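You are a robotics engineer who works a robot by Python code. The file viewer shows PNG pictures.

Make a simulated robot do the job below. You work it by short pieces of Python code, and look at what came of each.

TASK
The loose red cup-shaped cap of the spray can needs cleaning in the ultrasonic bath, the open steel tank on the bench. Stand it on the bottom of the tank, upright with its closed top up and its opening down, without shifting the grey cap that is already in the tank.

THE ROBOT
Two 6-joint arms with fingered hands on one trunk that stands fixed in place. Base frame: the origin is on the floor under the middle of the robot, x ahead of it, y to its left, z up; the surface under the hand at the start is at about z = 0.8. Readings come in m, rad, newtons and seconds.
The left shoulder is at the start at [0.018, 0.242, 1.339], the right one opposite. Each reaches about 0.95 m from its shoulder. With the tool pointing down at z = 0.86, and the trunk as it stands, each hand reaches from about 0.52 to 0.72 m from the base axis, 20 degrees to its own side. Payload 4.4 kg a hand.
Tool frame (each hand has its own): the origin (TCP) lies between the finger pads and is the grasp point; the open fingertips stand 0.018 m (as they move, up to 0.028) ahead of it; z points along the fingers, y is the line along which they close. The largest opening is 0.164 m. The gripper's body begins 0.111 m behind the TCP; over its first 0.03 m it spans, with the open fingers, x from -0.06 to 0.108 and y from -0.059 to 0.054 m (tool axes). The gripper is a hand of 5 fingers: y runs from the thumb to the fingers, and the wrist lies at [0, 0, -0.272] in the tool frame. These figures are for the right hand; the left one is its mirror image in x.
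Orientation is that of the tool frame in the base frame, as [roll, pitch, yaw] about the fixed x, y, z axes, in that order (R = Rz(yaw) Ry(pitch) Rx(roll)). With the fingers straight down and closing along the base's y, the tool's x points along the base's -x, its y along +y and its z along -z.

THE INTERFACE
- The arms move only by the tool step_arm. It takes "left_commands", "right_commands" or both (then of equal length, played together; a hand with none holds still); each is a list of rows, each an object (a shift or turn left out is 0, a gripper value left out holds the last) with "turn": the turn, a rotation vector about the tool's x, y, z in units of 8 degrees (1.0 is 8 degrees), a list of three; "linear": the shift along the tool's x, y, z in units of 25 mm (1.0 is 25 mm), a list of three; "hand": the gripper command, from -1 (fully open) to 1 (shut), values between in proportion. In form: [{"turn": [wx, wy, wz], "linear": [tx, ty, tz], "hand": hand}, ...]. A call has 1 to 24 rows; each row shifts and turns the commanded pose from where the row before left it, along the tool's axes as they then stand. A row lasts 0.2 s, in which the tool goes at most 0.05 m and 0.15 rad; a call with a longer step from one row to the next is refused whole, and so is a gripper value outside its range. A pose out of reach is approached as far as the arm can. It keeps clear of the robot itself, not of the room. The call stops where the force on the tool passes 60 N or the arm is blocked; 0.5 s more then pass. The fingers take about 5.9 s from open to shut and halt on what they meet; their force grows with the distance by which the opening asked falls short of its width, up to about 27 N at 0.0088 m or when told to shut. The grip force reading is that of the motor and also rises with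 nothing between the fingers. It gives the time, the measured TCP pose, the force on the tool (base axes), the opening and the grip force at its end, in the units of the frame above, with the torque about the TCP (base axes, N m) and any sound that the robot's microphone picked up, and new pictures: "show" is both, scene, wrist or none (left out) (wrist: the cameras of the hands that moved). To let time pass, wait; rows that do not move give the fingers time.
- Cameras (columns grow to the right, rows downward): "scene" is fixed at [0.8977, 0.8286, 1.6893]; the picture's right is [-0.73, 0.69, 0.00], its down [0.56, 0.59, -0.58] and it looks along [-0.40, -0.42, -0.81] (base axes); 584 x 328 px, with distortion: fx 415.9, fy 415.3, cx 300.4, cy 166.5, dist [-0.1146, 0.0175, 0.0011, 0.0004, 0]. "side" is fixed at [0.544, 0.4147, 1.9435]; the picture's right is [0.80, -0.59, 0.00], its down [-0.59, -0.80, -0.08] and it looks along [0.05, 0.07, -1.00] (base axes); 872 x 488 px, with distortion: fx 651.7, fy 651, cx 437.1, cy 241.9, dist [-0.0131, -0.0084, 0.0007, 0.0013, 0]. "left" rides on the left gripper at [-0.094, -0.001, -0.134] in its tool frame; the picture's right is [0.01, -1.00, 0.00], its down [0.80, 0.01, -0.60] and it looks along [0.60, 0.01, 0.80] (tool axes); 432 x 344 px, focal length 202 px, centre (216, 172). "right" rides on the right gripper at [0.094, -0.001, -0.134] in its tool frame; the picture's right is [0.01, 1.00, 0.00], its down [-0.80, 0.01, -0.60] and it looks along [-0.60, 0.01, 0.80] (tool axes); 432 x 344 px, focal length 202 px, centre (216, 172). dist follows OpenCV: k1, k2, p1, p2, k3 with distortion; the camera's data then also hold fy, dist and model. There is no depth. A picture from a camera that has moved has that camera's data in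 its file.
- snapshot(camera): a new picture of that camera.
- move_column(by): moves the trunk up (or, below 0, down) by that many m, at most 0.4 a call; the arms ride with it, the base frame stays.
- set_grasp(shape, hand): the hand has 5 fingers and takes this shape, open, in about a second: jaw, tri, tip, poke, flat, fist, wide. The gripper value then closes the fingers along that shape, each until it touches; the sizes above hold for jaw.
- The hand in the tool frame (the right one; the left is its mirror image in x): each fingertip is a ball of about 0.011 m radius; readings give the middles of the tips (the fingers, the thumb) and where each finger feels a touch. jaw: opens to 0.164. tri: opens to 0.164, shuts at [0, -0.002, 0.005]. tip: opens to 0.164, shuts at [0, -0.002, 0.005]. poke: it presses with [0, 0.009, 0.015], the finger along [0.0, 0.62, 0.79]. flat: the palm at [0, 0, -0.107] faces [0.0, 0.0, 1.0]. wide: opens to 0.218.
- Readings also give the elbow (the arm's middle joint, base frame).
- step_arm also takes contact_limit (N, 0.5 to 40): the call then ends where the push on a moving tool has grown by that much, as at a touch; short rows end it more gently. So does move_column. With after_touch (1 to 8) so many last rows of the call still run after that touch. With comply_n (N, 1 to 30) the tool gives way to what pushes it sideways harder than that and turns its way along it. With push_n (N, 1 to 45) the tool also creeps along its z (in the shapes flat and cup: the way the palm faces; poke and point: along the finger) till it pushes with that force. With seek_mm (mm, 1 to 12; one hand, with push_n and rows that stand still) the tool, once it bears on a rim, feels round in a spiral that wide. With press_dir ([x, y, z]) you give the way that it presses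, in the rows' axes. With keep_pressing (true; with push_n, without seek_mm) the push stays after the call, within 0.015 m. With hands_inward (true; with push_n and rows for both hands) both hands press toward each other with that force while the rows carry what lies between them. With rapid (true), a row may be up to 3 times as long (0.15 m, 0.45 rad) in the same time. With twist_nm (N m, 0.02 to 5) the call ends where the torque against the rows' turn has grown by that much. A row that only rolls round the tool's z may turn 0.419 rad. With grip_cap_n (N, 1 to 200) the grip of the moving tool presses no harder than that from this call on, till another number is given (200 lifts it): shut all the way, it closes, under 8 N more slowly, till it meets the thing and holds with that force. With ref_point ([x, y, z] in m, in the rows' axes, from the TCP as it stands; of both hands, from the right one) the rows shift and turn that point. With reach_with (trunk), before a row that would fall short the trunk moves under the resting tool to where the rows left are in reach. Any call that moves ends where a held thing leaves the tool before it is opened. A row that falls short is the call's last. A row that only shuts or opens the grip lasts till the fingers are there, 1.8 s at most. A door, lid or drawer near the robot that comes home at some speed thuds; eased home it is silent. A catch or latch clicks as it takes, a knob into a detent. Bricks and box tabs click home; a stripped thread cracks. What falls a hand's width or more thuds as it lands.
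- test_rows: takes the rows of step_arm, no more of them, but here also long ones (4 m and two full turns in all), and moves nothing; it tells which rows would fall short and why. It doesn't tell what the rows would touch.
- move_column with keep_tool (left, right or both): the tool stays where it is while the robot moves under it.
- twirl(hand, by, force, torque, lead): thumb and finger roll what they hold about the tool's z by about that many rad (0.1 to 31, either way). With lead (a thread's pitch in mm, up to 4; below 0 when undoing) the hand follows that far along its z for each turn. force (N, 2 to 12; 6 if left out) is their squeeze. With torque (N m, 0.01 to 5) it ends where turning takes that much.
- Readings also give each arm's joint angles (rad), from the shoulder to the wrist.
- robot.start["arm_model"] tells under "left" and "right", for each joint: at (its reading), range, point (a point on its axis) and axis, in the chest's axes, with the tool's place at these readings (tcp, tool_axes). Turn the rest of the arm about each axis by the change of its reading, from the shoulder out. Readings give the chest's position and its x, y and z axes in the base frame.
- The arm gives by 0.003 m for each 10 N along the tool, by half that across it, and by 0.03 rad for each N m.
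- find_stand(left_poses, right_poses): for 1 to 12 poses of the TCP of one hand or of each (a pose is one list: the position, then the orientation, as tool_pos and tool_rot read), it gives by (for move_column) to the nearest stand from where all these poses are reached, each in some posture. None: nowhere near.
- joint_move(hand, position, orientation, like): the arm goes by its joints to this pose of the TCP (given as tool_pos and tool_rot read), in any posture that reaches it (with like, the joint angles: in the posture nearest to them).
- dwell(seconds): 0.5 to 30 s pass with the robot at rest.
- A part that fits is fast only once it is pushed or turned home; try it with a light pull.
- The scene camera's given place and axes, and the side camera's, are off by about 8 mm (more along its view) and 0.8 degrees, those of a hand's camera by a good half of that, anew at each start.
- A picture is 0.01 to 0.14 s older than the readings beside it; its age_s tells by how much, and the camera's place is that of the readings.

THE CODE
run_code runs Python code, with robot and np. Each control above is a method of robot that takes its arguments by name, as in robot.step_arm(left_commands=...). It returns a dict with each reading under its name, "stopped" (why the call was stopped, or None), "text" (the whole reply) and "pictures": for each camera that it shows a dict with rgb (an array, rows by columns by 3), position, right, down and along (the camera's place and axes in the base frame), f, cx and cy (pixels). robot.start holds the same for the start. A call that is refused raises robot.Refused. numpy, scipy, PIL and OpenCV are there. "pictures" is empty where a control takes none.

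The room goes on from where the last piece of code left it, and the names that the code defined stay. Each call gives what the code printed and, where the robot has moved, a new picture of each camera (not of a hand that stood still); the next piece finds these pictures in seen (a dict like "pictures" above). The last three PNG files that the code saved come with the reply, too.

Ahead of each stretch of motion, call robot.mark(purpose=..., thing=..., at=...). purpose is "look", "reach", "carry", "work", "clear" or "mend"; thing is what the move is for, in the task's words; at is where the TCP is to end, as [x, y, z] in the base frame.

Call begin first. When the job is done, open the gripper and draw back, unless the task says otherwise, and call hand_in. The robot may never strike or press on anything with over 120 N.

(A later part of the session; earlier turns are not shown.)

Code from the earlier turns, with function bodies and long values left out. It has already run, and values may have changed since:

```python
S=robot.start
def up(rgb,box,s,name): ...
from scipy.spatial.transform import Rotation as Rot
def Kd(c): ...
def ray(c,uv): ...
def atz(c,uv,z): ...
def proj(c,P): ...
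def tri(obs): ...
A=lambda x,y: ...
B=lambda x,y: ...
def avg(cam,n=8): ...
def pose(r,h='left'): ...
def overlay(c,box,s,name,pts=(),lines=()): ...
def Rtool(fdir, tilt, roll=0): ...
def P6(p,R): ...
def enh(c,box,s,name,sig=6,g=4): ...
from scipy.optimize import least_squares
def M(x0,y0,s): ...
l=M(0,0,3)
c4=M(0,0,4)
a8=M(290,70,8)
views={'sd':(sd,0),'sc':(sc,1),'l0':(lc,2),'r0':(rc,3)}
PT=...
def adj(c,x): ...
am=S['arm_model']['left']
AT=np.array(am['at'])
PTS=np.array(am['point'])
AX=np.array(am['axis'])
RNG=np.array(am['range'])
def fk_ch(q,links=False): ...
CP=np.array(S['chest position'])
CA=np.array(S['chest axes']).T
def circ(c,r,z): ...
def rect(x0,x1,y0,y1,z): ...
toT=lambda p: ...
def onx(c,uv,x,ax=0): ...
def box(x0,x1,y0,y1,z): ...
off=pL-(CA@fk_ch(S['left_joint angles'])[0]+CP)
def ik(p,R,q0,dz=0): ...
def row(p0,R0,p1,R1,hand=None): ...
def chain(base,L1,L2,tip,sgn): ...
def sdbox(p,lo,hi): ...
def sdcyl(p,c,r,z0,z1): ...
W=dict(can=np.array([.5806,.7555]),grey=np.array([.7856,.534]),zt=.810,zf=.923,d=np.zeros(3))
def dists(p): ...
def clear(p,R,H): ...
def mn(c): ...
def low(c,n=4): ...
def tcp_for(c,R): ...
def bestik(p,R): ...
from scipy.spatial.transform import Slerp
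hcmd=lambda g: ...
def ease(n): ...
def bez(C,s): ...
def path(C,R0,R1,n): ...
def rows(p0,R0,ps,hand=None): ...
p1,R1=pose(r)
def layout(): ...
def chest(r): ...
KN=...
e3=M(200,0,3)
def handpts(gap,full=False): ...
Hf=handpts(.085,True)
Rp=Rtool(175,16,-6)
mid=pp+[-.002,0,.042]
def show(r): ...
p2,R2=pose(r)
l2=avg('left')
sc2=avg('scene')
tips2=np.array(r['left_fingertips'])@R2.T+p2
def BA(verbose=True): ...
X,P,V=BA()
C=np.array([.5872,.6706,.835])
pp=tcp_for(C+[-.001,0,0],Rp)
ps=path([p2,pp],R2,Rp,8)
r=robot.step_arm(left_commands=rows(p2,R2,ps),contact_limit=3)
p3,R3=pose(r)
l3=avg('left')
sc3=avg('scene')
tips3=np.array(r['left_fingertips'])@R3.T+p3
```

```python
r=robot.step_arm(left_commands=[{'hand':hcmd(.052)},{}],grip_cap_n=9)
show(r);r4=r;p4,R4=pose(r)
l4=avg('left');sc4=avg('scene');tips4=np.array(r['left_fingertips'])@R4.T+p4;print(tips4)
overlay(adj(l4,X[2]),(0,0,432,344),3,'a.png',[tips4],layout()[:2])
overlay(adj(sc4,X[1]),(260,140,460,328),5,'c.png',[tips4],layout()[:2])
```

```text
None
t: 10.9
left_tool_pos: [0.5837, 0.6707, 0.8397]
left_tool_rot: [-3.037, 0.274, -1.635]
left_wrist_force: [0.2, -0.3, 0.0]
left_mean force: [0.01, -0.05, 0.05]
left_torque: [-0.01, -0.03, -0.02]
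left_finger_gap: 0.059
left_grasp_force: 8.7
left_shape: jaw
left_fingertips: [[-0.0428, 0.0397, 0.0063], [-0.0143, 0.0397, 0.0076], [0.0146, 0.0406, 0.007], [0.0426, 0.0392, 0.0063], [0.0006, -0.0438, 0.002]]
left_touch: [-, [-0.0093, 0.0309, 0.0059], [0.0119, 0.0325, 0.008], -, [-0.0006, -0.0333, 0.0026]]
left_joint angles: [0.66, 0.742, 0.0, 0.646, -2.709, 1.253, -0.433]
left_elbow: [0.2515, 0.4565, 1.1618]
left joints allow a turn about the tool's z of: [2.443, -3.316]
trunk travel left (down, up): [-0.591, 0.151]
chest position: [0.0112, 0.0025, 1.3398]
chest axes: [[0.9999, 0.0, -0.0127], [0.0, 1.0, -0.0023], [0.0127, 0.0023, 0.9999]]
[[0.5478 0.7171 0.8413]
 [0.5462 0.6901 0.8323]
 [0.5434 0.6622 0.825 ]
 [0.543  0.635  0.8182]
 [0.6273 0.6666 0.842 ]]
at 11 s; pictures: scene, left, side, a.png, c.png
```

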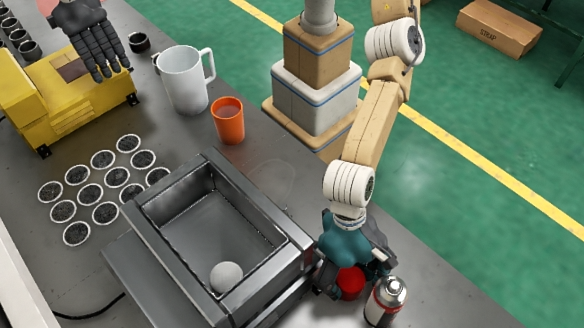

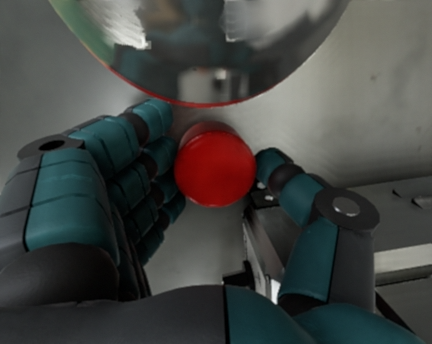

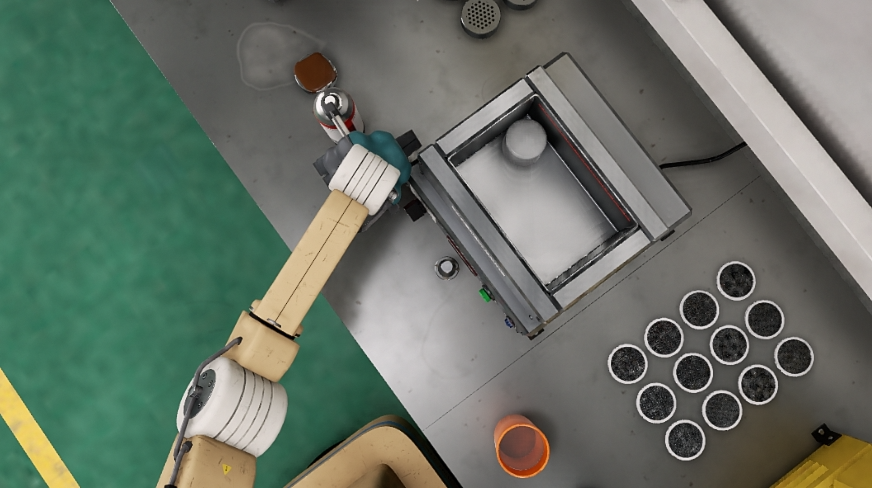

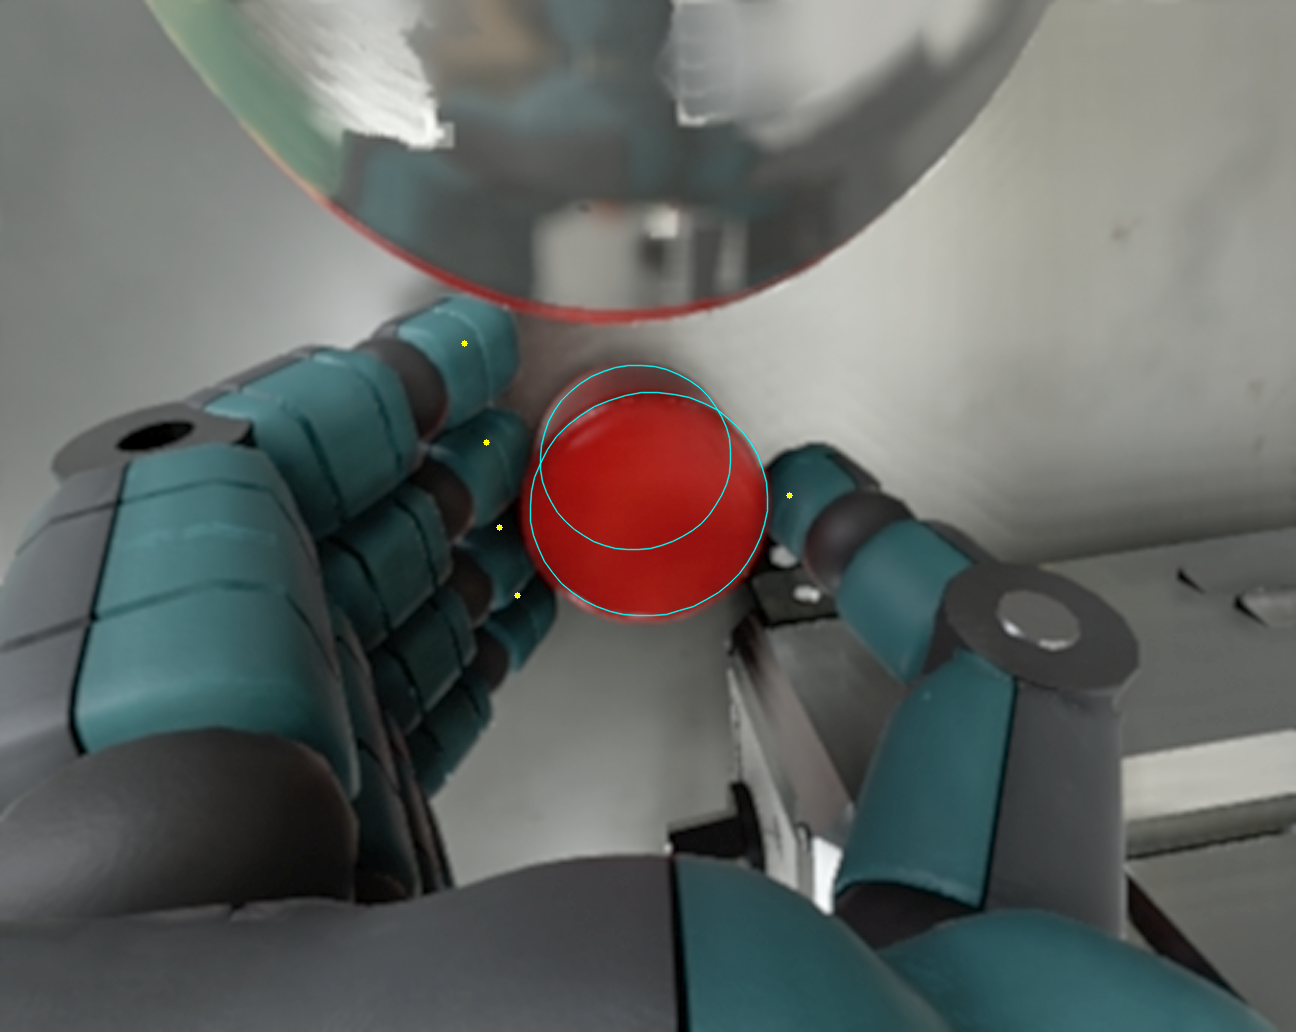

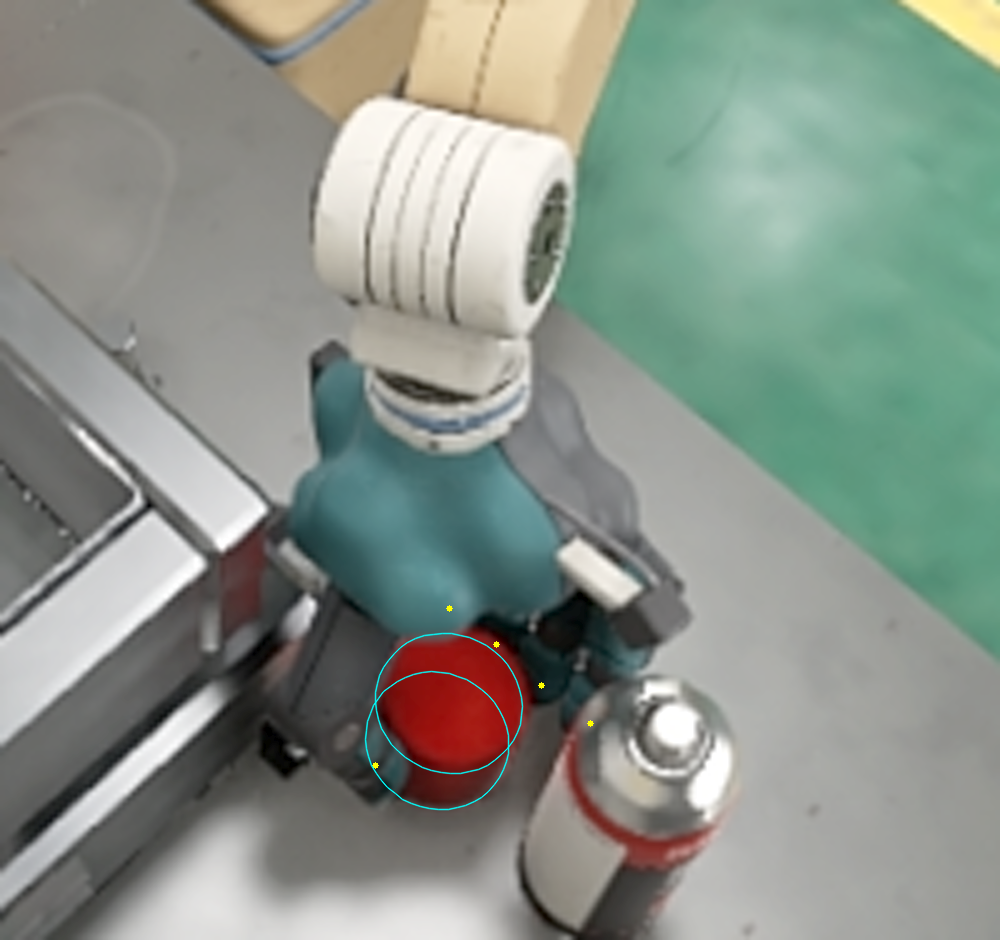

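```python
W['d']=np.mean([P[k] for k in('rimNL','rimFL','rimFR','rimNR')],0)-[.747,.453,1.0115];W['zf']=.921;W['grey']=P['grey'][:2]
capb=R4.T@(np.array([.5855,.670,.805])-p4);capup=R4.T@[0,0,1.];print(capb,capup)
capH=np.array([[*(R4.T@(q-p4)),.004,7] for z in (.809,.848) for q in circ([.5855,.670],.028,z)[::3]])
Hc=np.vstack([handpts(.06,True),capH]);Hr=handpts(.074)
res=[]
for fd in (75,78,81,84,87,90):
    R=Rot.from_euler('z',fd-175,degrees=True).as_matrix()@Rp;best=[]
    for x in np.arange(.742,.77,.001):
        for y in np.arange(.415,.445,.002):
            p=np.array([x,y,W['zf']])-R@capb;c=clear(p,R,Hr);c.pop('base');best.append((mn(c)+.2*min(c['grey'][0],c['wR'][0]+.002),round(float(x),3),round(float(y),3),low(c,4)))
    bb=max(best);p=np.array([bb[1],bb[2],W['zf']])-R@capb
    print(fd,bb,ik(p-off,R,[1,.5,0,.6,-2.7,1.3,-1.7])[0][3].round(2),robot.test_rows(left_commands=rows(p4,R4,[(p4+[0,0,.24],R4),(p+[0,0,.12],R),(p+[0,0,-.008],R)]))['text'].split('\n')[0])
```

```text
[0.01   0.0016 0.0333] [-0.2706 -0.1005 -0.9574]
75 (0.01598, 0.745, 0.423, [('wN', (0.0124, 0)), ('wF', (0.0127, 1)), ('wR', (0.0166, 2)), ('grey', (0.0179, 0))]) 0.18 left hand would fall short: row 3 (row 3: the arm is stretched; short by 0.033 m and 0.0 rad; the last pose is in reach with the trunk moved by -0.05 m; with reach_with the robot looks for a place from which the rows are in reach)
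78 (0.015019999999999999, 0.748, 0.423, [('wN', (0.0116, 0)), ('wF', (0.0117, 1)), ('wR', (0.0151, 2)), ('grey', (0.0171, 0))]) 0.18 left hand would fall short: row 3 (row 3: the arm is stretched; short by 0.031 m and 0.0 rad; the last pose is in reach with the trunk moved by -0.05 m; with reach_with the robot looks for a place from which the rows are in reach)
81 (0.01406, 0.751, 0.423, [('wF', (0.0109, 1)), ('wN', (0.011, 0)), ('wR', (0.0138, 2)), ('grey', (0.0165, 0))]) 0.18 left hand would fall short: row 3 (row 3: the arm is stretched; short by 0.027 m and 0.0 rad; the last pose is in reach with the trunk moved by -0.05 m; with reach_with the robot looks for a place from which the rows are in reach)
84 (0.013120000000000001, 0.754, 0.423, [('wF', (0.0102, 1)), ('wN', (0.0105, 0)), ('wR', (0.0126, 2)), ('grey', (0.0159, 1))]) 0.18 left hand would fall short: row 3 (row 3: the arm is stretched; short by 0.022 m and 0.0 rad; the last pose is in reach with the trunk moved by -0.05 m; with reach_with the robot looks for a place from which the rows are in reach)
87 (0.01232, 0.757, 0.423, [('wF', (0.0096, 1)), ('wN', (0.0101, 0)), ('wR', (0.0116, 2)), ('grey', (0.0151, 1))]) 0.18 left hand would fall short: row 3 (row 3: the arm is stretched; short by 0.011 m and 0.0 rad; the last pose is in reach with the trunk moved by -0.05 m; with reach_with the robot looks for a place from which the rows are in reach)
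90 (0.01174, 0.76, 0.423, [('wF', (0.0092, 1)), ('wN', (0.0097, 0)), ('wR', (0.0107, 2)), ('grey', (0.0132, 1))]) 0.18 left hand would fall short: row 3 (row 3: the arm is stretched; short by 0.022 m and 0.0 rad; the last pose is in reach with the trunk moved by -0.05 m; with reach_with the robot looks for a place from which the rows are in reach)
at 11 s; pictures: scene, side
```

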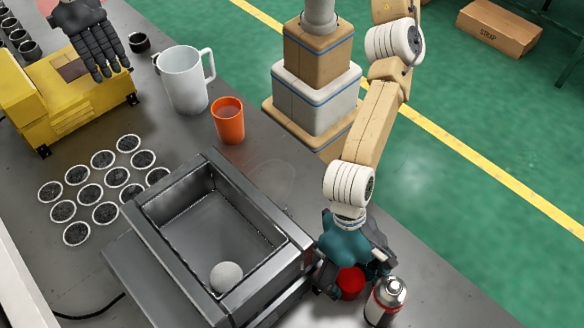

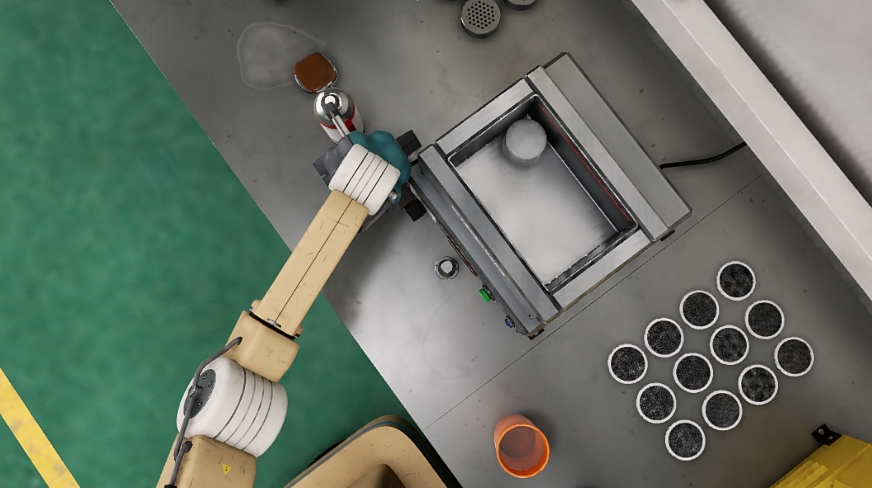

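```python
for t,ro in ((16,-6),(17,-5),(17.5,-4.5),(17,-4),(18,-6)):
  for fd in (75,79):
    R=Rtool(fd,t,ro);best=[]
    for x in np.arange(.742,.76,.001):
        for y in np.arange(.419,.435,.002):
            p=np.array([x,y,W['zf']])-R@capb;c=clear(p,R,Hr);c.pop('base');best.append((mn(c)+.2*min(c['grey'][0],c['wR'][0]+.002),round(float(x),3),round(float(y),3),low(c,4)))
    bb=max(best);p=np.array([bb[1],bb[2],W['zf']])-R@capb
    print(t,ro,fd,bb[1:],[ik(p-off,R,[1,.5,0,.6,-2.7,1.3,-1.7],dz)[0][3].round(2) for dz in (0,-.05)],robot.test_rows(left_commands=rows(p4,R4,[(p4+[0,0,.24],R4),(p+[0,0,.12],R),(p+[0,0,-.008],R)]))['text'].split('\n')[0][:90])
# right arm with the trunk lower
amr=S['arm_model']['right'];sv=(am,AT,PTS,AX,RNG)
am=amr;AT=np.array(am['at']);PTS=np.array(am['point']);AX=np.array(am['axis']);RNG=np.array(am['range'])
qr=r4['right_joint angles'];a_,b_=fk_ch(qr)
for dz in(-.04,-.05,-.06):print(dz,ik(CA@a_+CP,CA@b_,qr,dz))
am,AT,PTS,AX,RNG=sv
```

```text
16 -6 75 (0.745, 0.423, [('wN', (0.0124, 0)), ('wF', (0.0127, 1)), ('wR', (0.0166, 2)), ('grey', (0.0179, 0))]) [np.float64(0.18), np.float64(0.39)] left hand would fall short: row 3 (row 3: the arm is stretched; short by 0.033 m and 0.0 r
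16 -6 79 (0.749, 0.423, [('wN', (0.0114, 0)), ('wF', (0.0114, 1)), ('wR', (0.0147, 2)), ('grey', (0.0169, 0))]) [np.float64(0.18), np.float64(0.41)] left hand would fall short: row 3 (row 3: the arm is stretched; short by 0.027 m and 0.0 r
17 -5 75 (0.747, 0.425, [('wF', (0.0115, 1)), ('wN', (0.0121, 0)), ('wR', (0.0167, 2)), ('grey', (0.0174, 0))]) [np.float64(0.24), np.float64(0.49)] left hand would fall short: row 3 (row 3: the arm is stretched; short by 0.014 m and 0.0 r
17 -5 79 (0.75, 0.425, [('wN', (0.0103, 0)), ('wF', (0.0112, 1)), ('wR', (0.0146, 2)), ('grey', (0.0163, 1))]) [np.float64(0.33), np.float64(0.51)] left hand would fall short: row 3 (row 3: the arm is stretched; short by 0.003 m and 0.0 r
17.5 -4.5 75 (0.747, 0.425, [('wN', (0.0111, 0)), ('wF', (0.0119, 1)), ('wR', (0.0158, 2)), ('grey', (0.018, 1))]) [np.float64(0.39), np.float64(0.55)] every row is in reach
17.5 -4.5 79 (0.751, 0.425, [('wN', (0.0102, 0)), ('wF', (0.0106, 1)), ('wR', (0.0136, 2)), ('grey', (0.0166, 1))]) [np.float64(0.4), np.float64(0.55)] every row is in reach
17 -4 75 (0.747, 0.425, [('wF', (0.0117, 1)), ('wN', (0.0122, 0)), ('wR', (0.0147, 2)), ('grey', (0.0185, 1))]) [np.float64(0.37), np.float64(0.54)] every row is in reach
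17 -4 79 (0.75, 0.427, [('wN', (0.0105, 0)), ('wF', (0.0113, 1)), ('wR', (0.0144, 2)), ('grey', (0.0155, 1))]) [np.float64(0.39), np.float64(0.55)] every row is in reach
18 -6 75 (0.748, 0.423, [('wN', (0.0109, 0)), ('wF', (0.011, 1)), ('wR', (0.0171, 2)), ('grey', (0.0173, 0))]) [np.float64(0.29), np.float64(0.5)] left hand would fall short: row 3 (row 3: the arm is stretched; short by 0.011 m and 0.0 r
18 -6 79 (0.752, 0.423, [('wN', (0.0098, 0)), ('wF', (0.0098, 1)), ('wR', (0.0149, 2)), ('grey', (0.0164, 0))]) [np.float64(0.34), np.float64(0.52)] every row is in reach
-0.04 (array([ 0.9592,  0.2687,  0.    ,  1.0559,  0.3076, -1.9791, -1.4165]), np.float64(1.0931269132738784e-10))
-0.05 (array([ 0.9704,  0.2741,  0.    ,  1.064 ,  0.3141, -1.9983, -1.4125]), np.float64(1.285237112714467e-10))
-0.06 (array([ 0.9868,  0.28  ,  0.    ,  1.0571,  0.3212, -2.0071, -1.4112]), np.float64(0.002546865062867789))
at 11 s; pictures: scene, side
```

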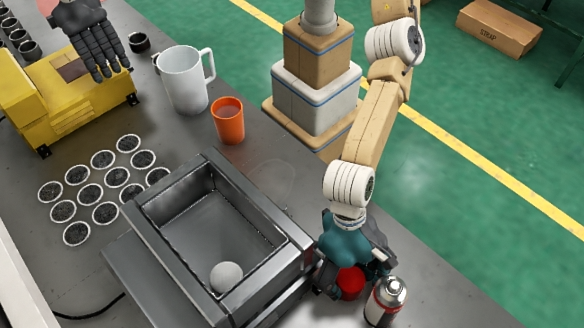

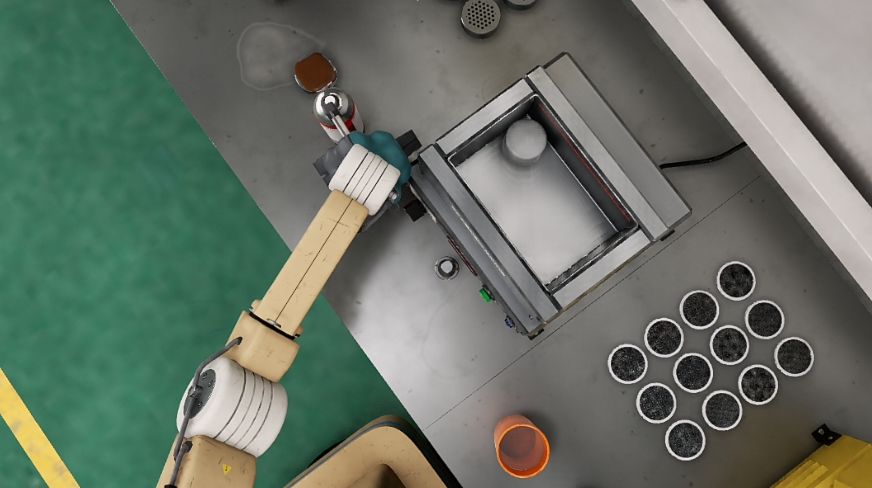

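```python
Rq=Rtool(76,17.3,-4);cq=np.array([.747,.426,W['zf']]);pq=cq-Rq@capb
hov=pq+[-.008,0,.112]
Cs=[p4,p4+[-.004,-.002,.09],p4+[-.02,-.01,.21],p4+[-.02,-.02,.29],hov+[-.10,.10,.05],hov+[-.01,.01,.035],hov]
n=24;ss=ease(n);k=7;sr=np.r_[np.zeros(k),ease(n-k)];sl=Slerp([0,1],Rot.from_matrix([R4,Rq]))
ps=[(bez(Cs,s),sl(min(u,1)).as_matrix()) for s,u in zip(ss,sr)]
rw=rows(p4,R4,ps);q0=r4['left_joint angles']
for (p,R),w in zip(ps,rw):
    q0,e=ik(p-off,R,q0);print(p,round(np.linalg.norm(w['linear'])*.025,3),round(np.linalg.norm(w['turn'])*8,1),q0[[3,4,5]],low(clear(p,R,Hc),3))
print(robot.test_rows(left_commands=rw)['text'])
```

```text
[0.5835 0.6706 0.8442] 0.005 0.0 [ 0.6434 -2.7115  1.2637] [('can', (0.0084, 1)), ('foot', (0.0108, 7)), ('wN', (0.0136, 4))]
[0.583  0.6703 0.8535] 0.009 0.0 [ 0.6877 -2.7037  1.2959] [('can', (0.0089, 1)), ('foot', (0.0113, 7)), ('wN', (0.0141, 4))]
[0.5821 0.6699 0.8677] 0.014 0.0 [ 0.7486 -2.6915  1.3419] [('can', (0.0099, 1)), ('wN', (0.015, 4)), ('wL', (0.015, 4))]
[0.5808 0.669  0.887 ] 0.019 0.0 [ 0.8209 -2.6743  1.3996] [('can', (0.0114, 1)), ('wN', (0.0162, 4)), ('wL', (0.0162, 4))]
[0.5791 0.6676 0.9116] 0.025 0.0 [ 0.8989 -2.652   1.4665] [('can', (0.0136, 1)), ('wN', (0.0204, 4)), ('wL', (0.0204, 4))]
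[0.5773 0.665  0.9408] 0.029 0.0 [ 0.9767 -2.6261  1.5399] [('can', (0.0167, 1)), ('wN', (0.0206, 2)), ('wL', (0.0206, 2))]
[0.5762 0.6607 0.9714] 0.031 0.0 [ 1.0438 -2.6017  1.6121] [('wN', (0.0269, 2)), ('wL', (0.0269, 2)), ('can', (0.0288, 1))]
[0.5767 0.6544 0.9999] 0.029 1.6 [ 1.1028 -2.5745  1.6721] [('wN', (0.0312, 2)), ('wL', (0.0312, 2)), ('can', (0.042, 7))]
[0.5791 0.6457 1.0256] 0.027 3.1 [ 1.1542 -2.5463  1.7202] [('wN', (0.0296, 3)), ('wL', (0.0296, 3)), ('can', (0.0638, 7))]
[0.5838 0.6342 1.0479] 0.026 4.7 [ 1.1981 -2.5186  1.7564] [('wN', (0.0311, 7)), ('wL', (0.0311, 7)), ('can', (0.0839, 1))]
[0.5912 0.6198 1.0666] 0.025 6.3 [ 1.2333 -2.4922  1.7814] [('wN', (0.0296, 7)), ('wL', (0.0296, 7)), ('can', (0.1028, 1))]
[0.6013 0.6025 1.0814] 0.025 7.5 [ 1.2572 -2.47    1.7971] [('wN', (0.0378, 7)), ('wL', (0.0378, 7)), ('can', (0.123, 1))]
[0.6141 0.5825 1.0922] 0.026 7.5 [ 1.2661 -2.4606  1.8083] [('wN', (0.0477, 7)), ('wL', (0.0478, 7)), ('can', (0.1452, 1))]
[0.6292 0.5604 1.0993] 0.028 7.5 [ 1.2599 -2.4628  1.8141] [('wN', (0.0546, 7)), ('wL', (0.0553, 7)), ('grey', (0.136, 7))]
[0.6462 0.5369 1.1028] 0.029 7.5 [ 1.2379 -2.4737  1.8128] [('wN', (0.0579, 7)), ('wL', (0.059, 7)), ('grey', (0.126, 7))]
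[0.6645 0.513  1.1032] 0.03 7.5 [ 1.1995 -2.4896  1.8029] [('wN', (0.0581, 7)), ('wL', (0.0652, 7)), ('grey', (0.1171, 7))]
[0.6832 0.4896 1.1007] 0.03 7.5 [ 1.1445 -2.5063  1.7835] [('wN', (0.0555, 7)), ('wL', (0.0754, 7)), ('grey', (0.1096, 7))]
[0.7012 0.4681 1.0959] 0.028 7.5 [ 1.0738 -2.5199  1.755 ] [('wN', (0.0508, 7)), ('wL', (0.0854, 1)), ('grey', (0.1033, 7))]
[0.7161 0.451  1.0896] 0.024 7.5 [ 0.9941 -2.5236  1.7217] [('wN', (0.0463, 1)), ('wF', (0.0899, 7)), ('wL', (0.0904, 1))]
[0.7265 0.4396 1.0833] 0.017 7.5 [ 0.9133 -2.5153  1.6905] [('wN', (0.0416, 1)), ('wF', (0.0777, 7)), ('wR', (0.0812, 3))]
[0.733  0.4327 1.0775] 0.011 6.3 [ 0.8403 -2.505   1.6652] [('wN', (0.0401, 1)), ('wF', (0.0692, 7)), ('wR', (0.0723, 3))]
[0.7366 0.4291 1.0728] 0.007 4.7 [ 0.7822 -2.4963  1.6467] [('wN', (0.04, 1)), ('wF', (0.0639, 7)), ('wR', (0.0665, 3))]
[0.7382 0.4274 1.0695] 0.004 3.1 [ 0.7422 -2.4901  1.6349] [('wN', (0.0402, 1)), ('wF', (0.0609, 1)), ('wR', (0.0631, 3))]
[0.7388 0.4269 1.0677] 0.002 1.6 [ 0.7218 -2.4869  1.6291] [('wN', (0.0403, 1)), ('wF', (0.0587, 1)), ('wR', (0.0615, 3))]
every row is in reach
left fingertips at the last pose, as now bent (base frame): [[0.791, 0.455, 1.074], [0.764, 0.461, 1.065], [0.738, 0.466, 1.057], [0.711, 0.472, 1.048], [0.729, 0.382, 1.07]]
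at 11 s; pictures: scene, side
```

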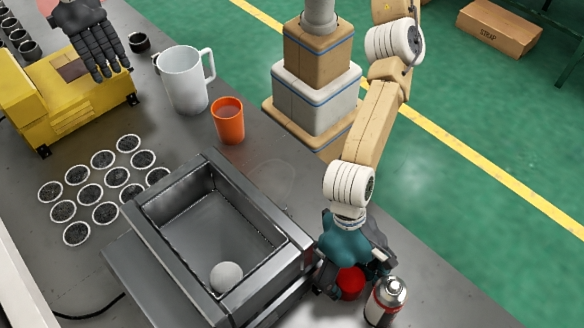

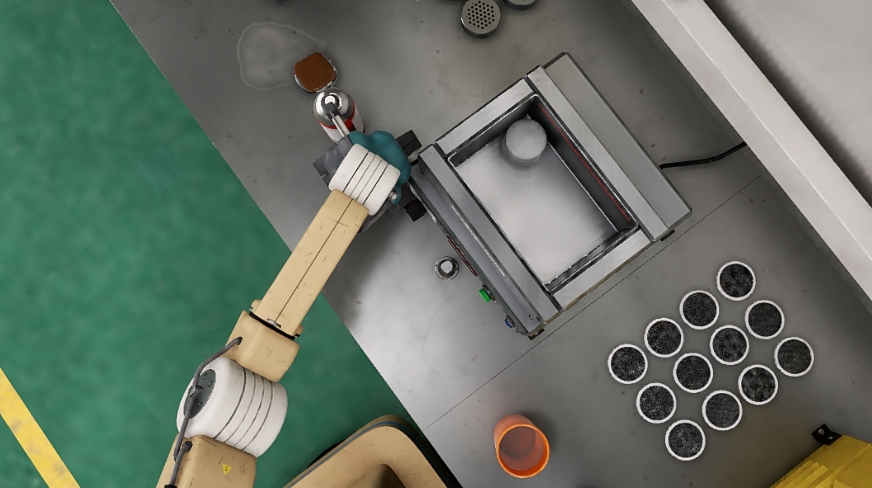

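```python
Cs[1]=p4+[-.009,-.005,.09];Cs[2]=p4+[-.025,-.012,.21]
ps=[(bez(Cs,s),sl(min(u,1)).as_matrix()) for s,u in zip(ss,sr)]
print([mn(clear(p,R,Hc)) for p,R in ps[:12]])
robot.mark(purpose='carry',thing='red cap of the spray can',at=[float(v) for v in pq])
r=robot.step_arm(left_commands=rows(p4,R4,ps))
show(r);r5=r;p5,R5=pose(r);print(p5-hov,np.degrees(Rot.from_matrix(R5@Rq.T).as_rotvec()))
l5=avg('left');sc5=avg('scene');sd5=avg('side');tips5=np.array(r['left_fingertips'])@R5.T+p5
def held(p,R): return [(circ([.5855,.670],.0315,z)-p4)@R4@R.T+p for z in (.805,.851)]
overlay(adj(l5,X[2]),(0,0,432,344),3,'a.png',[tips5],layout()[4:8]+held(p5,R5))
overlay(l5,(0,0,432,344),3,'b.png')
overlay(adj(sc5,X[1]),(110,60,430,328),4,'c.png',[tips5],held(p5,R5))
```

```text
[0.0087, 0.0097, 0.0113, 0.0136, 0.0165, 0.0192, 0.0261, 0.0309, 0.0296, 0.0327, 0.0306, 0.0382]
None
t: 16.3
left_tool_pos: [0.7388, 0.4247, 1.0712]
left_tool_rot: [-3.074, 0.309, 2.92]
left_wrist_force: [-0.7, -1.2, -0.3]
left_torque: [0.04, -0.06, -0.01]
left_finger_gap: 0.0591
left_grasp_force: 9.1
left_shape: jaw
left_fingertips: [[-0.0428, 0.0397, 0.0063], [-0.0143, 0.0397, 0.0076], [0.0146, 0.0406, 0.007], [0.0426, 0.0392, 0.0063], [0.0006, -0.0438, 0.002]]
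left_touch: [-, [-0.0099, 0.0308, 0.0063], [0.0123, 0.0312, 0.0079], -, [-0.0001, -0.0332, 0.0038]]
left_joint angles: [1.042, 0.653, 0.0, 0.801, -2.471, 1.648, -1.92]
left_elbow: [0.3374, 0.3972, 1.2493]
left joints allow a turn about the tool's z of: [1.047, -4.887]
trunk travel left (down, up): [-0.591, 0.151]
chest position: [0.0143, 0.0007, 1.3388]
chest axes: [[0.9999, 0.0, -0.0138], [0.0, 1.0, -0.0013], [0.0138, 0.0013, 0.9999]]
[-0.     -0.0022  0.0035] [ 0.1954 -0.5033  0.154 ]
at 16 s; pictures: scene, left, side, a.png, b.png, c.png
```

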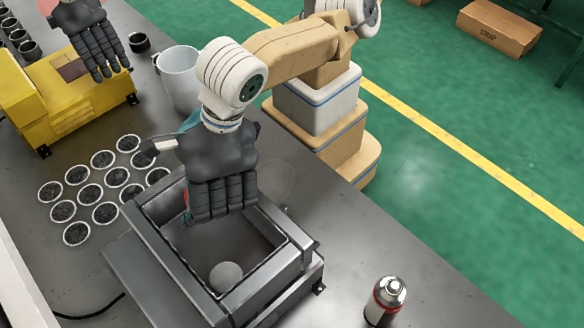

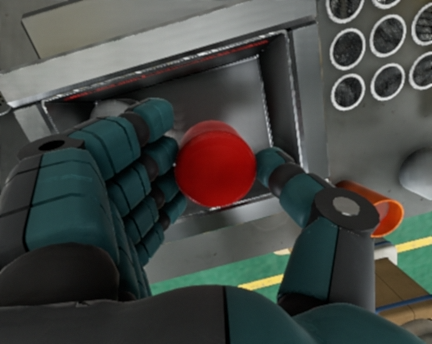

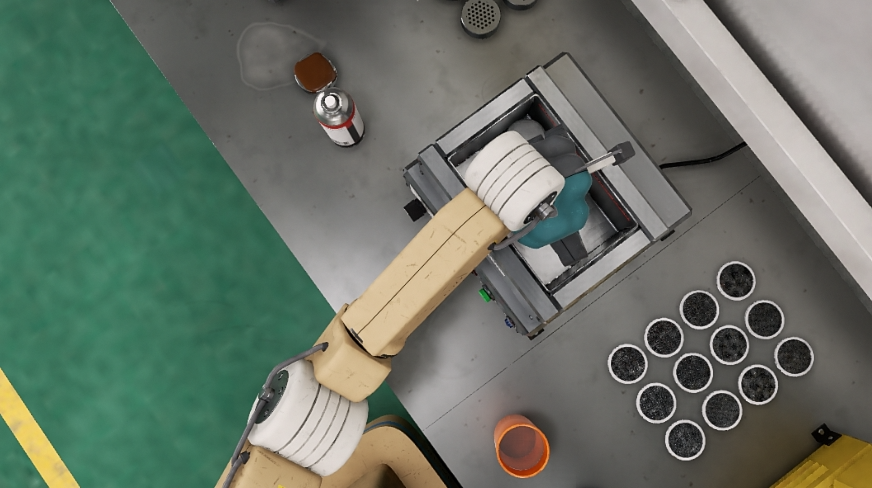

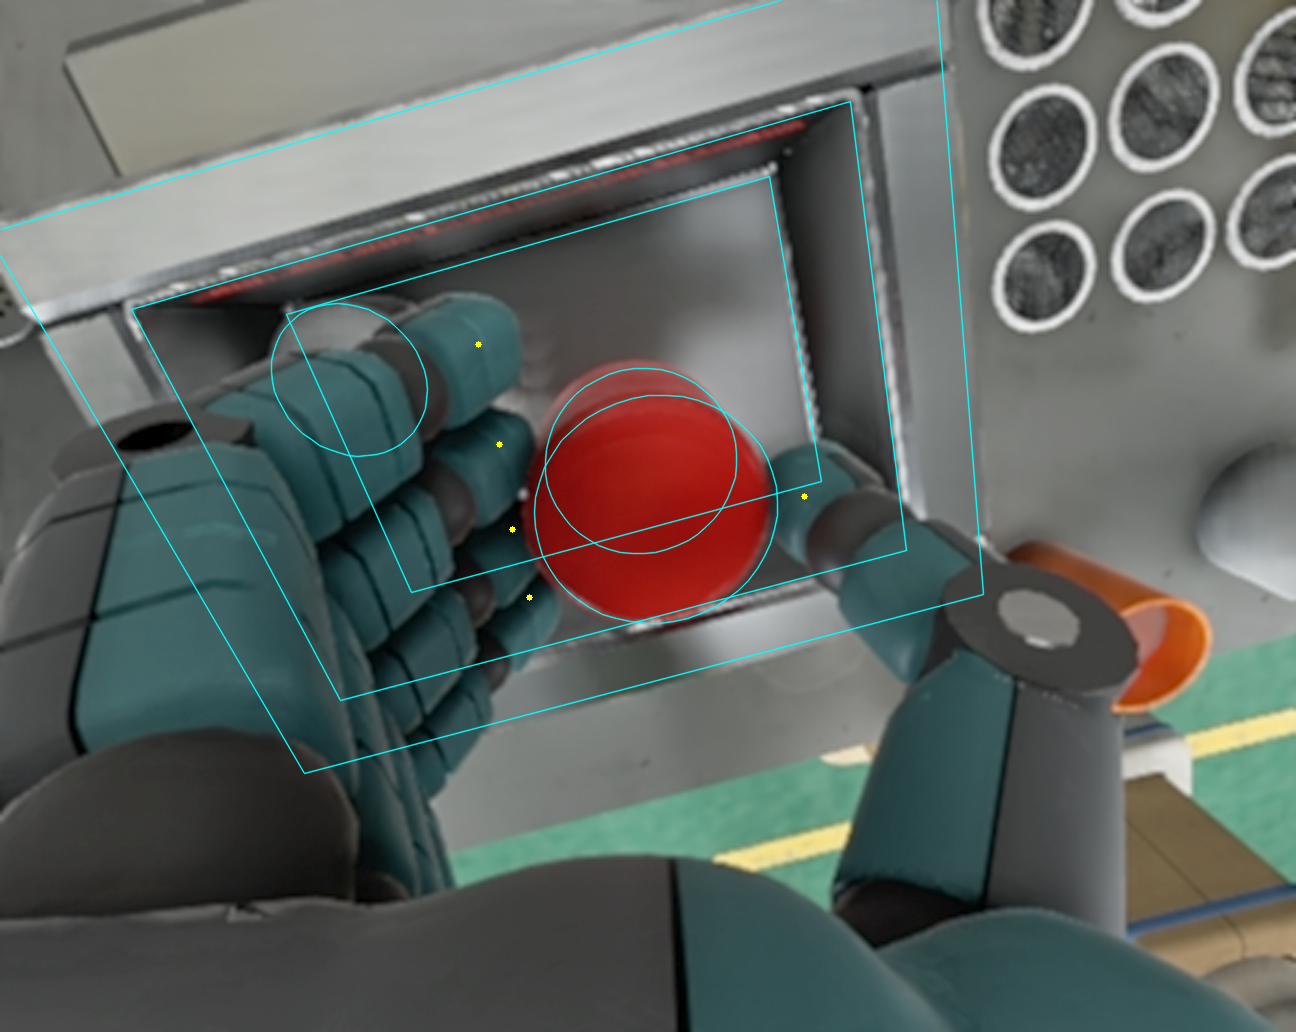

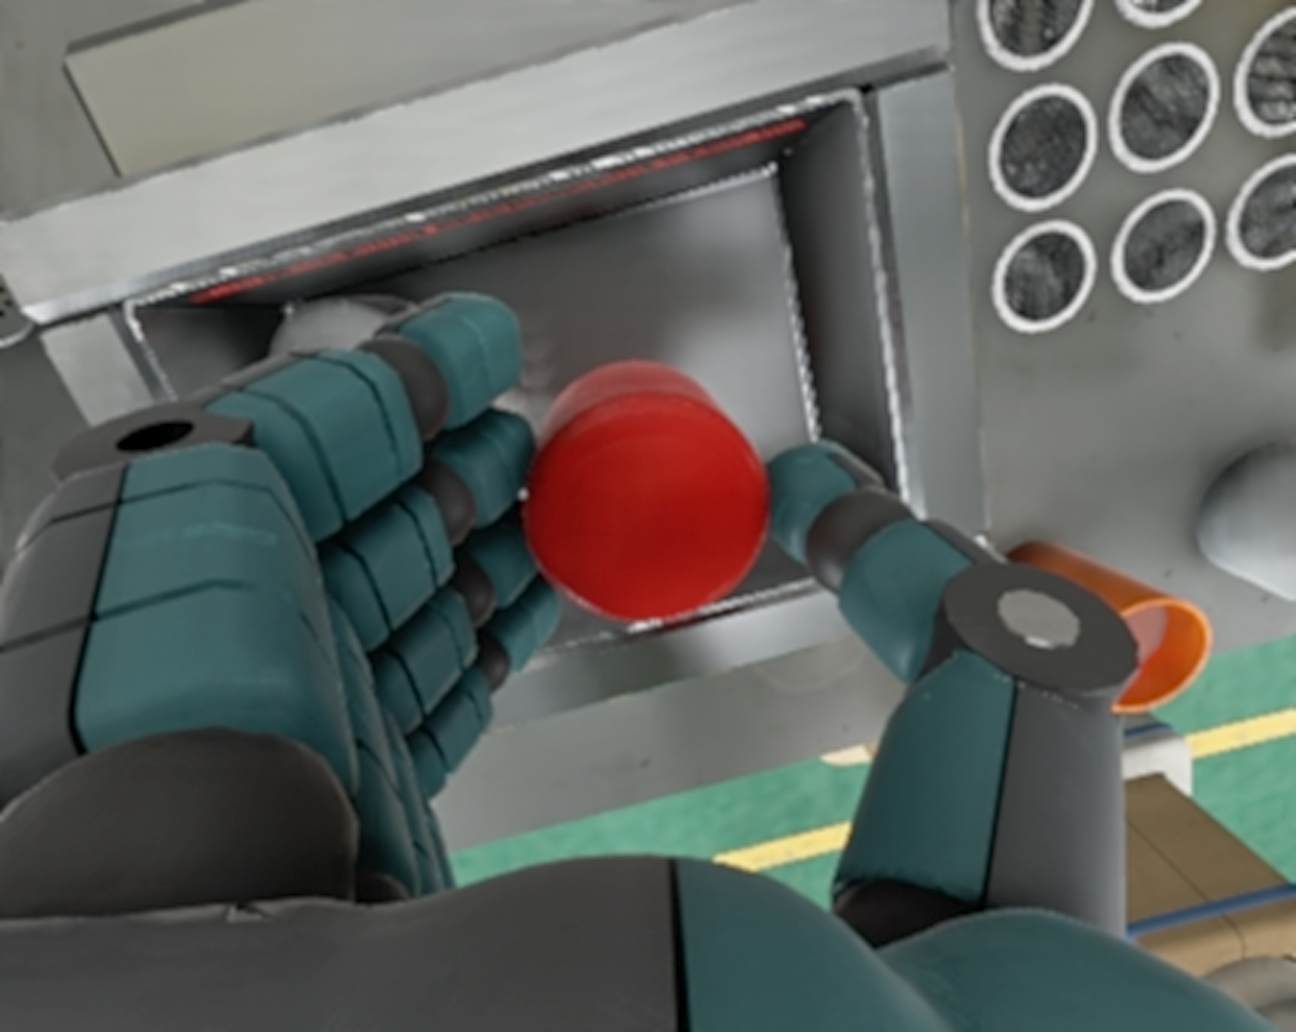

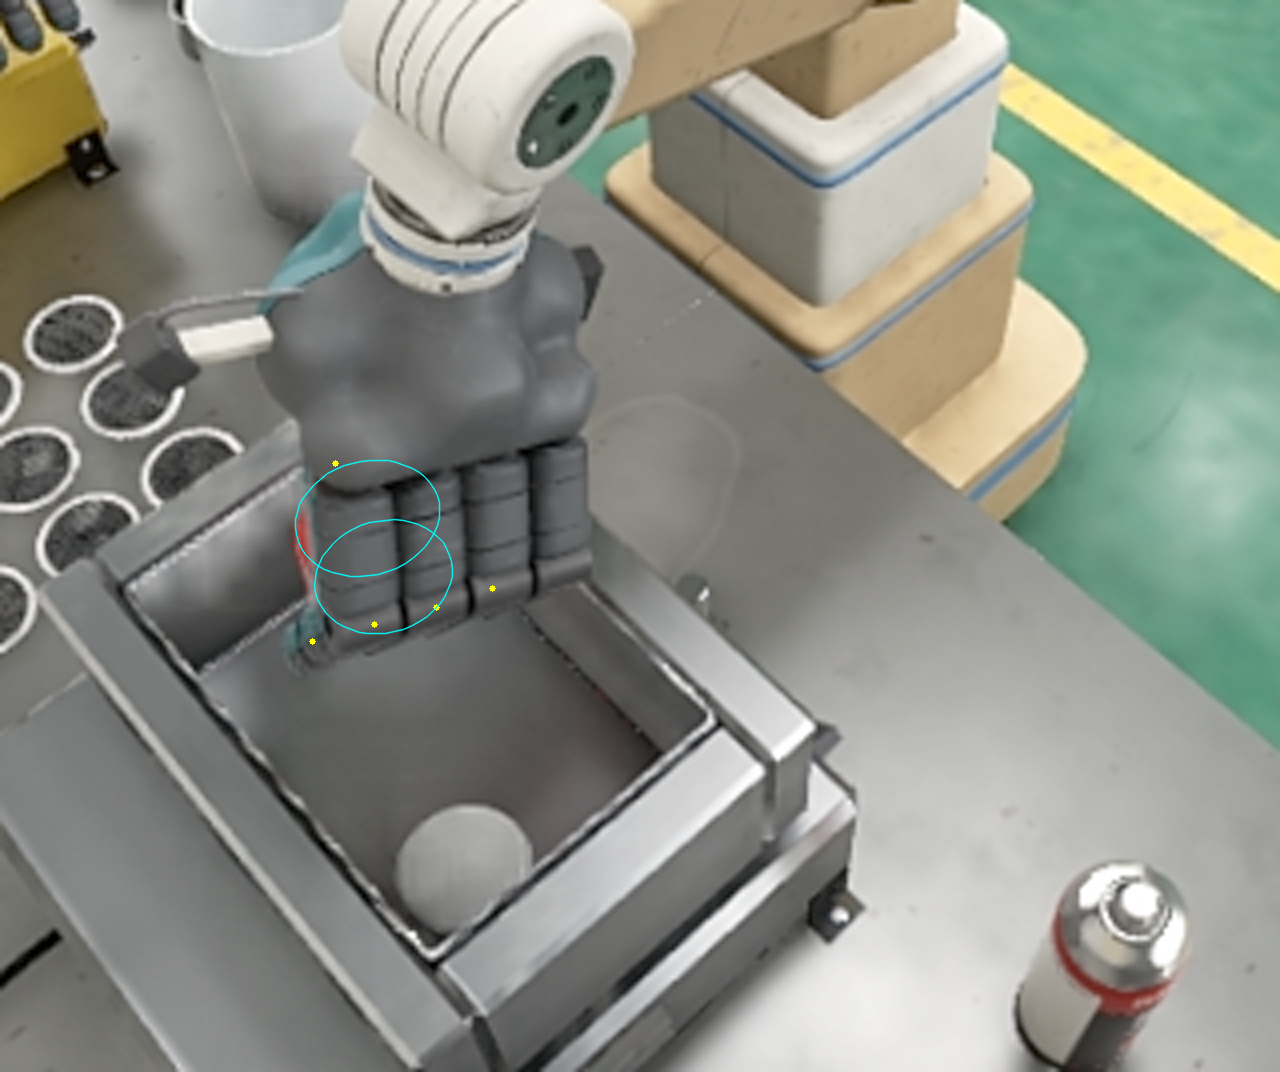

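```python
views['l5']=(l5,2)
PT['rimFL'][1]['l5']=l(127,304);PT['rimFR'][1]['l5']=l(858,92);PT['flFR'][1]['l5']=l(774,168)
PT['pot1']=('P',{'sd':(627.5,363.5),'l5':l(1044,277)});PT['potn'][1]['l5']=l(1280,212)
PT['pot5']=('P',{'sc':c4(572,637),'l5':l(1163,246)})
X,P,V=BA()
W['d']=np.mean([P[k] for k in('rimNL','rimFL','rimFR','rimNR')],0)-[.747,.453,1.0115];W['grey']=P['grey'][:2];print(W)
best=[]
for x in np.arange(.742,.76,.001):
    for y in np.arange(.417,.435,.001):
        p=np.array([x,y,W['zf']])-Rq@capb;c=clear(p,Rq,Hr);c.pop('base');best.append((mn(c)+.2*min(c['grey'][0],c['wR'][0]+.002),round(float(x),3),round(float(y),3),low(c,4)))
bb=max(best);print(bb)
pq=np.array([bb[1],bb[2],W['zf']])-Rq@capb
lowp=pq+[-.001,0,.018]
ps=path([p5,lowp+[-.003,0,.04],lowp],R5,Rq,10)
tr=robot.test_rows(left_commands=rows(p5,R5,ps+[(pq+[0,0,-.006],Rq)]))['text'];print(tr,[mn(clear(p,R,Hc)) for p,R in ps])
if tr.startswith('every') and min(mn(clear(p,R,Hc)) for p,R in ps)>.009:
    robot.mark(purpose='carry',thing='red cap of the spray can',at=[float(v) for v in pq])
    r=robot.step_arm(left_commands=rows(p5,R5,ps))
    show(r);r6=r;p6,R6=pose(r);print(p6-lowp,np.degrees(Rot.from_matrix(R6@Rq.T).as_rotvec()))
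    l6=avg('left');sc6=avg('scene');sd6=avg('side');tips6=np.array(r['left_fingertips'])@R6.T+p6
    overlay(adj(l6,X[2]),(0,0,432,344),3,'a.png',[tips6],layout()[4:7])
    overlay(sc6,(110,90,350,328),5,'b.png');overlay(sd6,(420,60,700,340),4,'c.png')
```

```text
[[-0.0023 -0.0009 -0.0017 -0.0016 -0.0069  0.0055]
 [ 0.0001 -0.0106  0.0029  0.0079  0.0137 -0.0032]
 [ 0.0019 -0.0024 -0.002  -0.0076 -0.0005  0.0046]
 [-0.0006  0.001  -0.0002 -0.001  -0.0006  0.0003]
 [ 0.0002 -0.0002  0.0008 -0.0004 -0.0001  0.0009]
 [-0.0003  0.0004 -0.0005 -0.0007 -0.0002 -0.0001]
 [ 0.0005 -0.0009 -0.0008  0.0009  0.0003 -0.0002]
 [-0.0002  0.0003  0.0003 -0.0003 -0.     -0.0001]] cost 22.35300867344766 120 max 3.2707785976013426
s1 [0.4183 0.4946 0.8023] [0.0012 0.001  0.0029]
rimNL [0.6692 0.5724 1.0092] [0.0014 0.0013 0.0024]
rimFL [0.8295 0.5712 1.0092] [0.0014 0.0014 0.0024]
rimFR [0.8294 0.3287 1.0092] [0.0013 0.0016 0.0024]
rimNR [0.6688 0.3277 1.0092] [0.0016 0.0018 0.0024]
flFR [0.8241 0.3342 0.9254] [0.0016 0.0019 0.0044]
red [0.5879 0.6703 0.8484] [0.0012 0.0012 0.0041]
grey [0.7884 0.5317 0.9661] [0.0015 0.0015 0.0038]
nozzle [0.5827 0.7555 0.9805] [0.0012 0.0013 0.0033]
outNL [0.6392 0.6029 1.0072] [0.0014 0.0013 0.0036]
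outFR [0.8602 0.2998 1.0118] [0.0017 0.0022 0.0038]
baseNL [0.6124 0.6144 0.8944] [0.0014 0.0013 0.0043]
bolt [0.6344 0.6304 0.8077] [0.0014 0.0017 0.0045]
{'can': array([0.5826, 0.7554]), 'grey': array([0.7884, 0.5317]), 'zt': 0.805, 'zf': 0.921, 'd': array([ 0.0022, -0.003 , -0.0023])}
(0.014459999999999999, 0.748, 0.425, [('wN', (0.011, 0)), ('wF', (0.0119, 1)), ('wR', (0.0153, 2)), ('grey', (0.0173, 1))])
left hand would fall short: row 11 (row 11: the arm is stretched; short by 0.003 m and 0.0 rad; the last pose is in reach with the trunk moved by -0.05 m; with reach_with the robot looks for a place from which the rows are in reach)
left fingertips at the last pose, as now bent (base frame): [[0.799, 0.456, 0.952], [0.772, 0.462, 0.943], [0.746, 0.468, 0.935], [0.719, 0.474, 0.927], [0.738, 0.383, 0.949]] [0.0393, 0.0342, 0.0294, 0.0266, 0.0205, 0.0172, 0.0162, 0.0154, 0.0148, 0.0146]
at 16 s; pictures: scene, side
```

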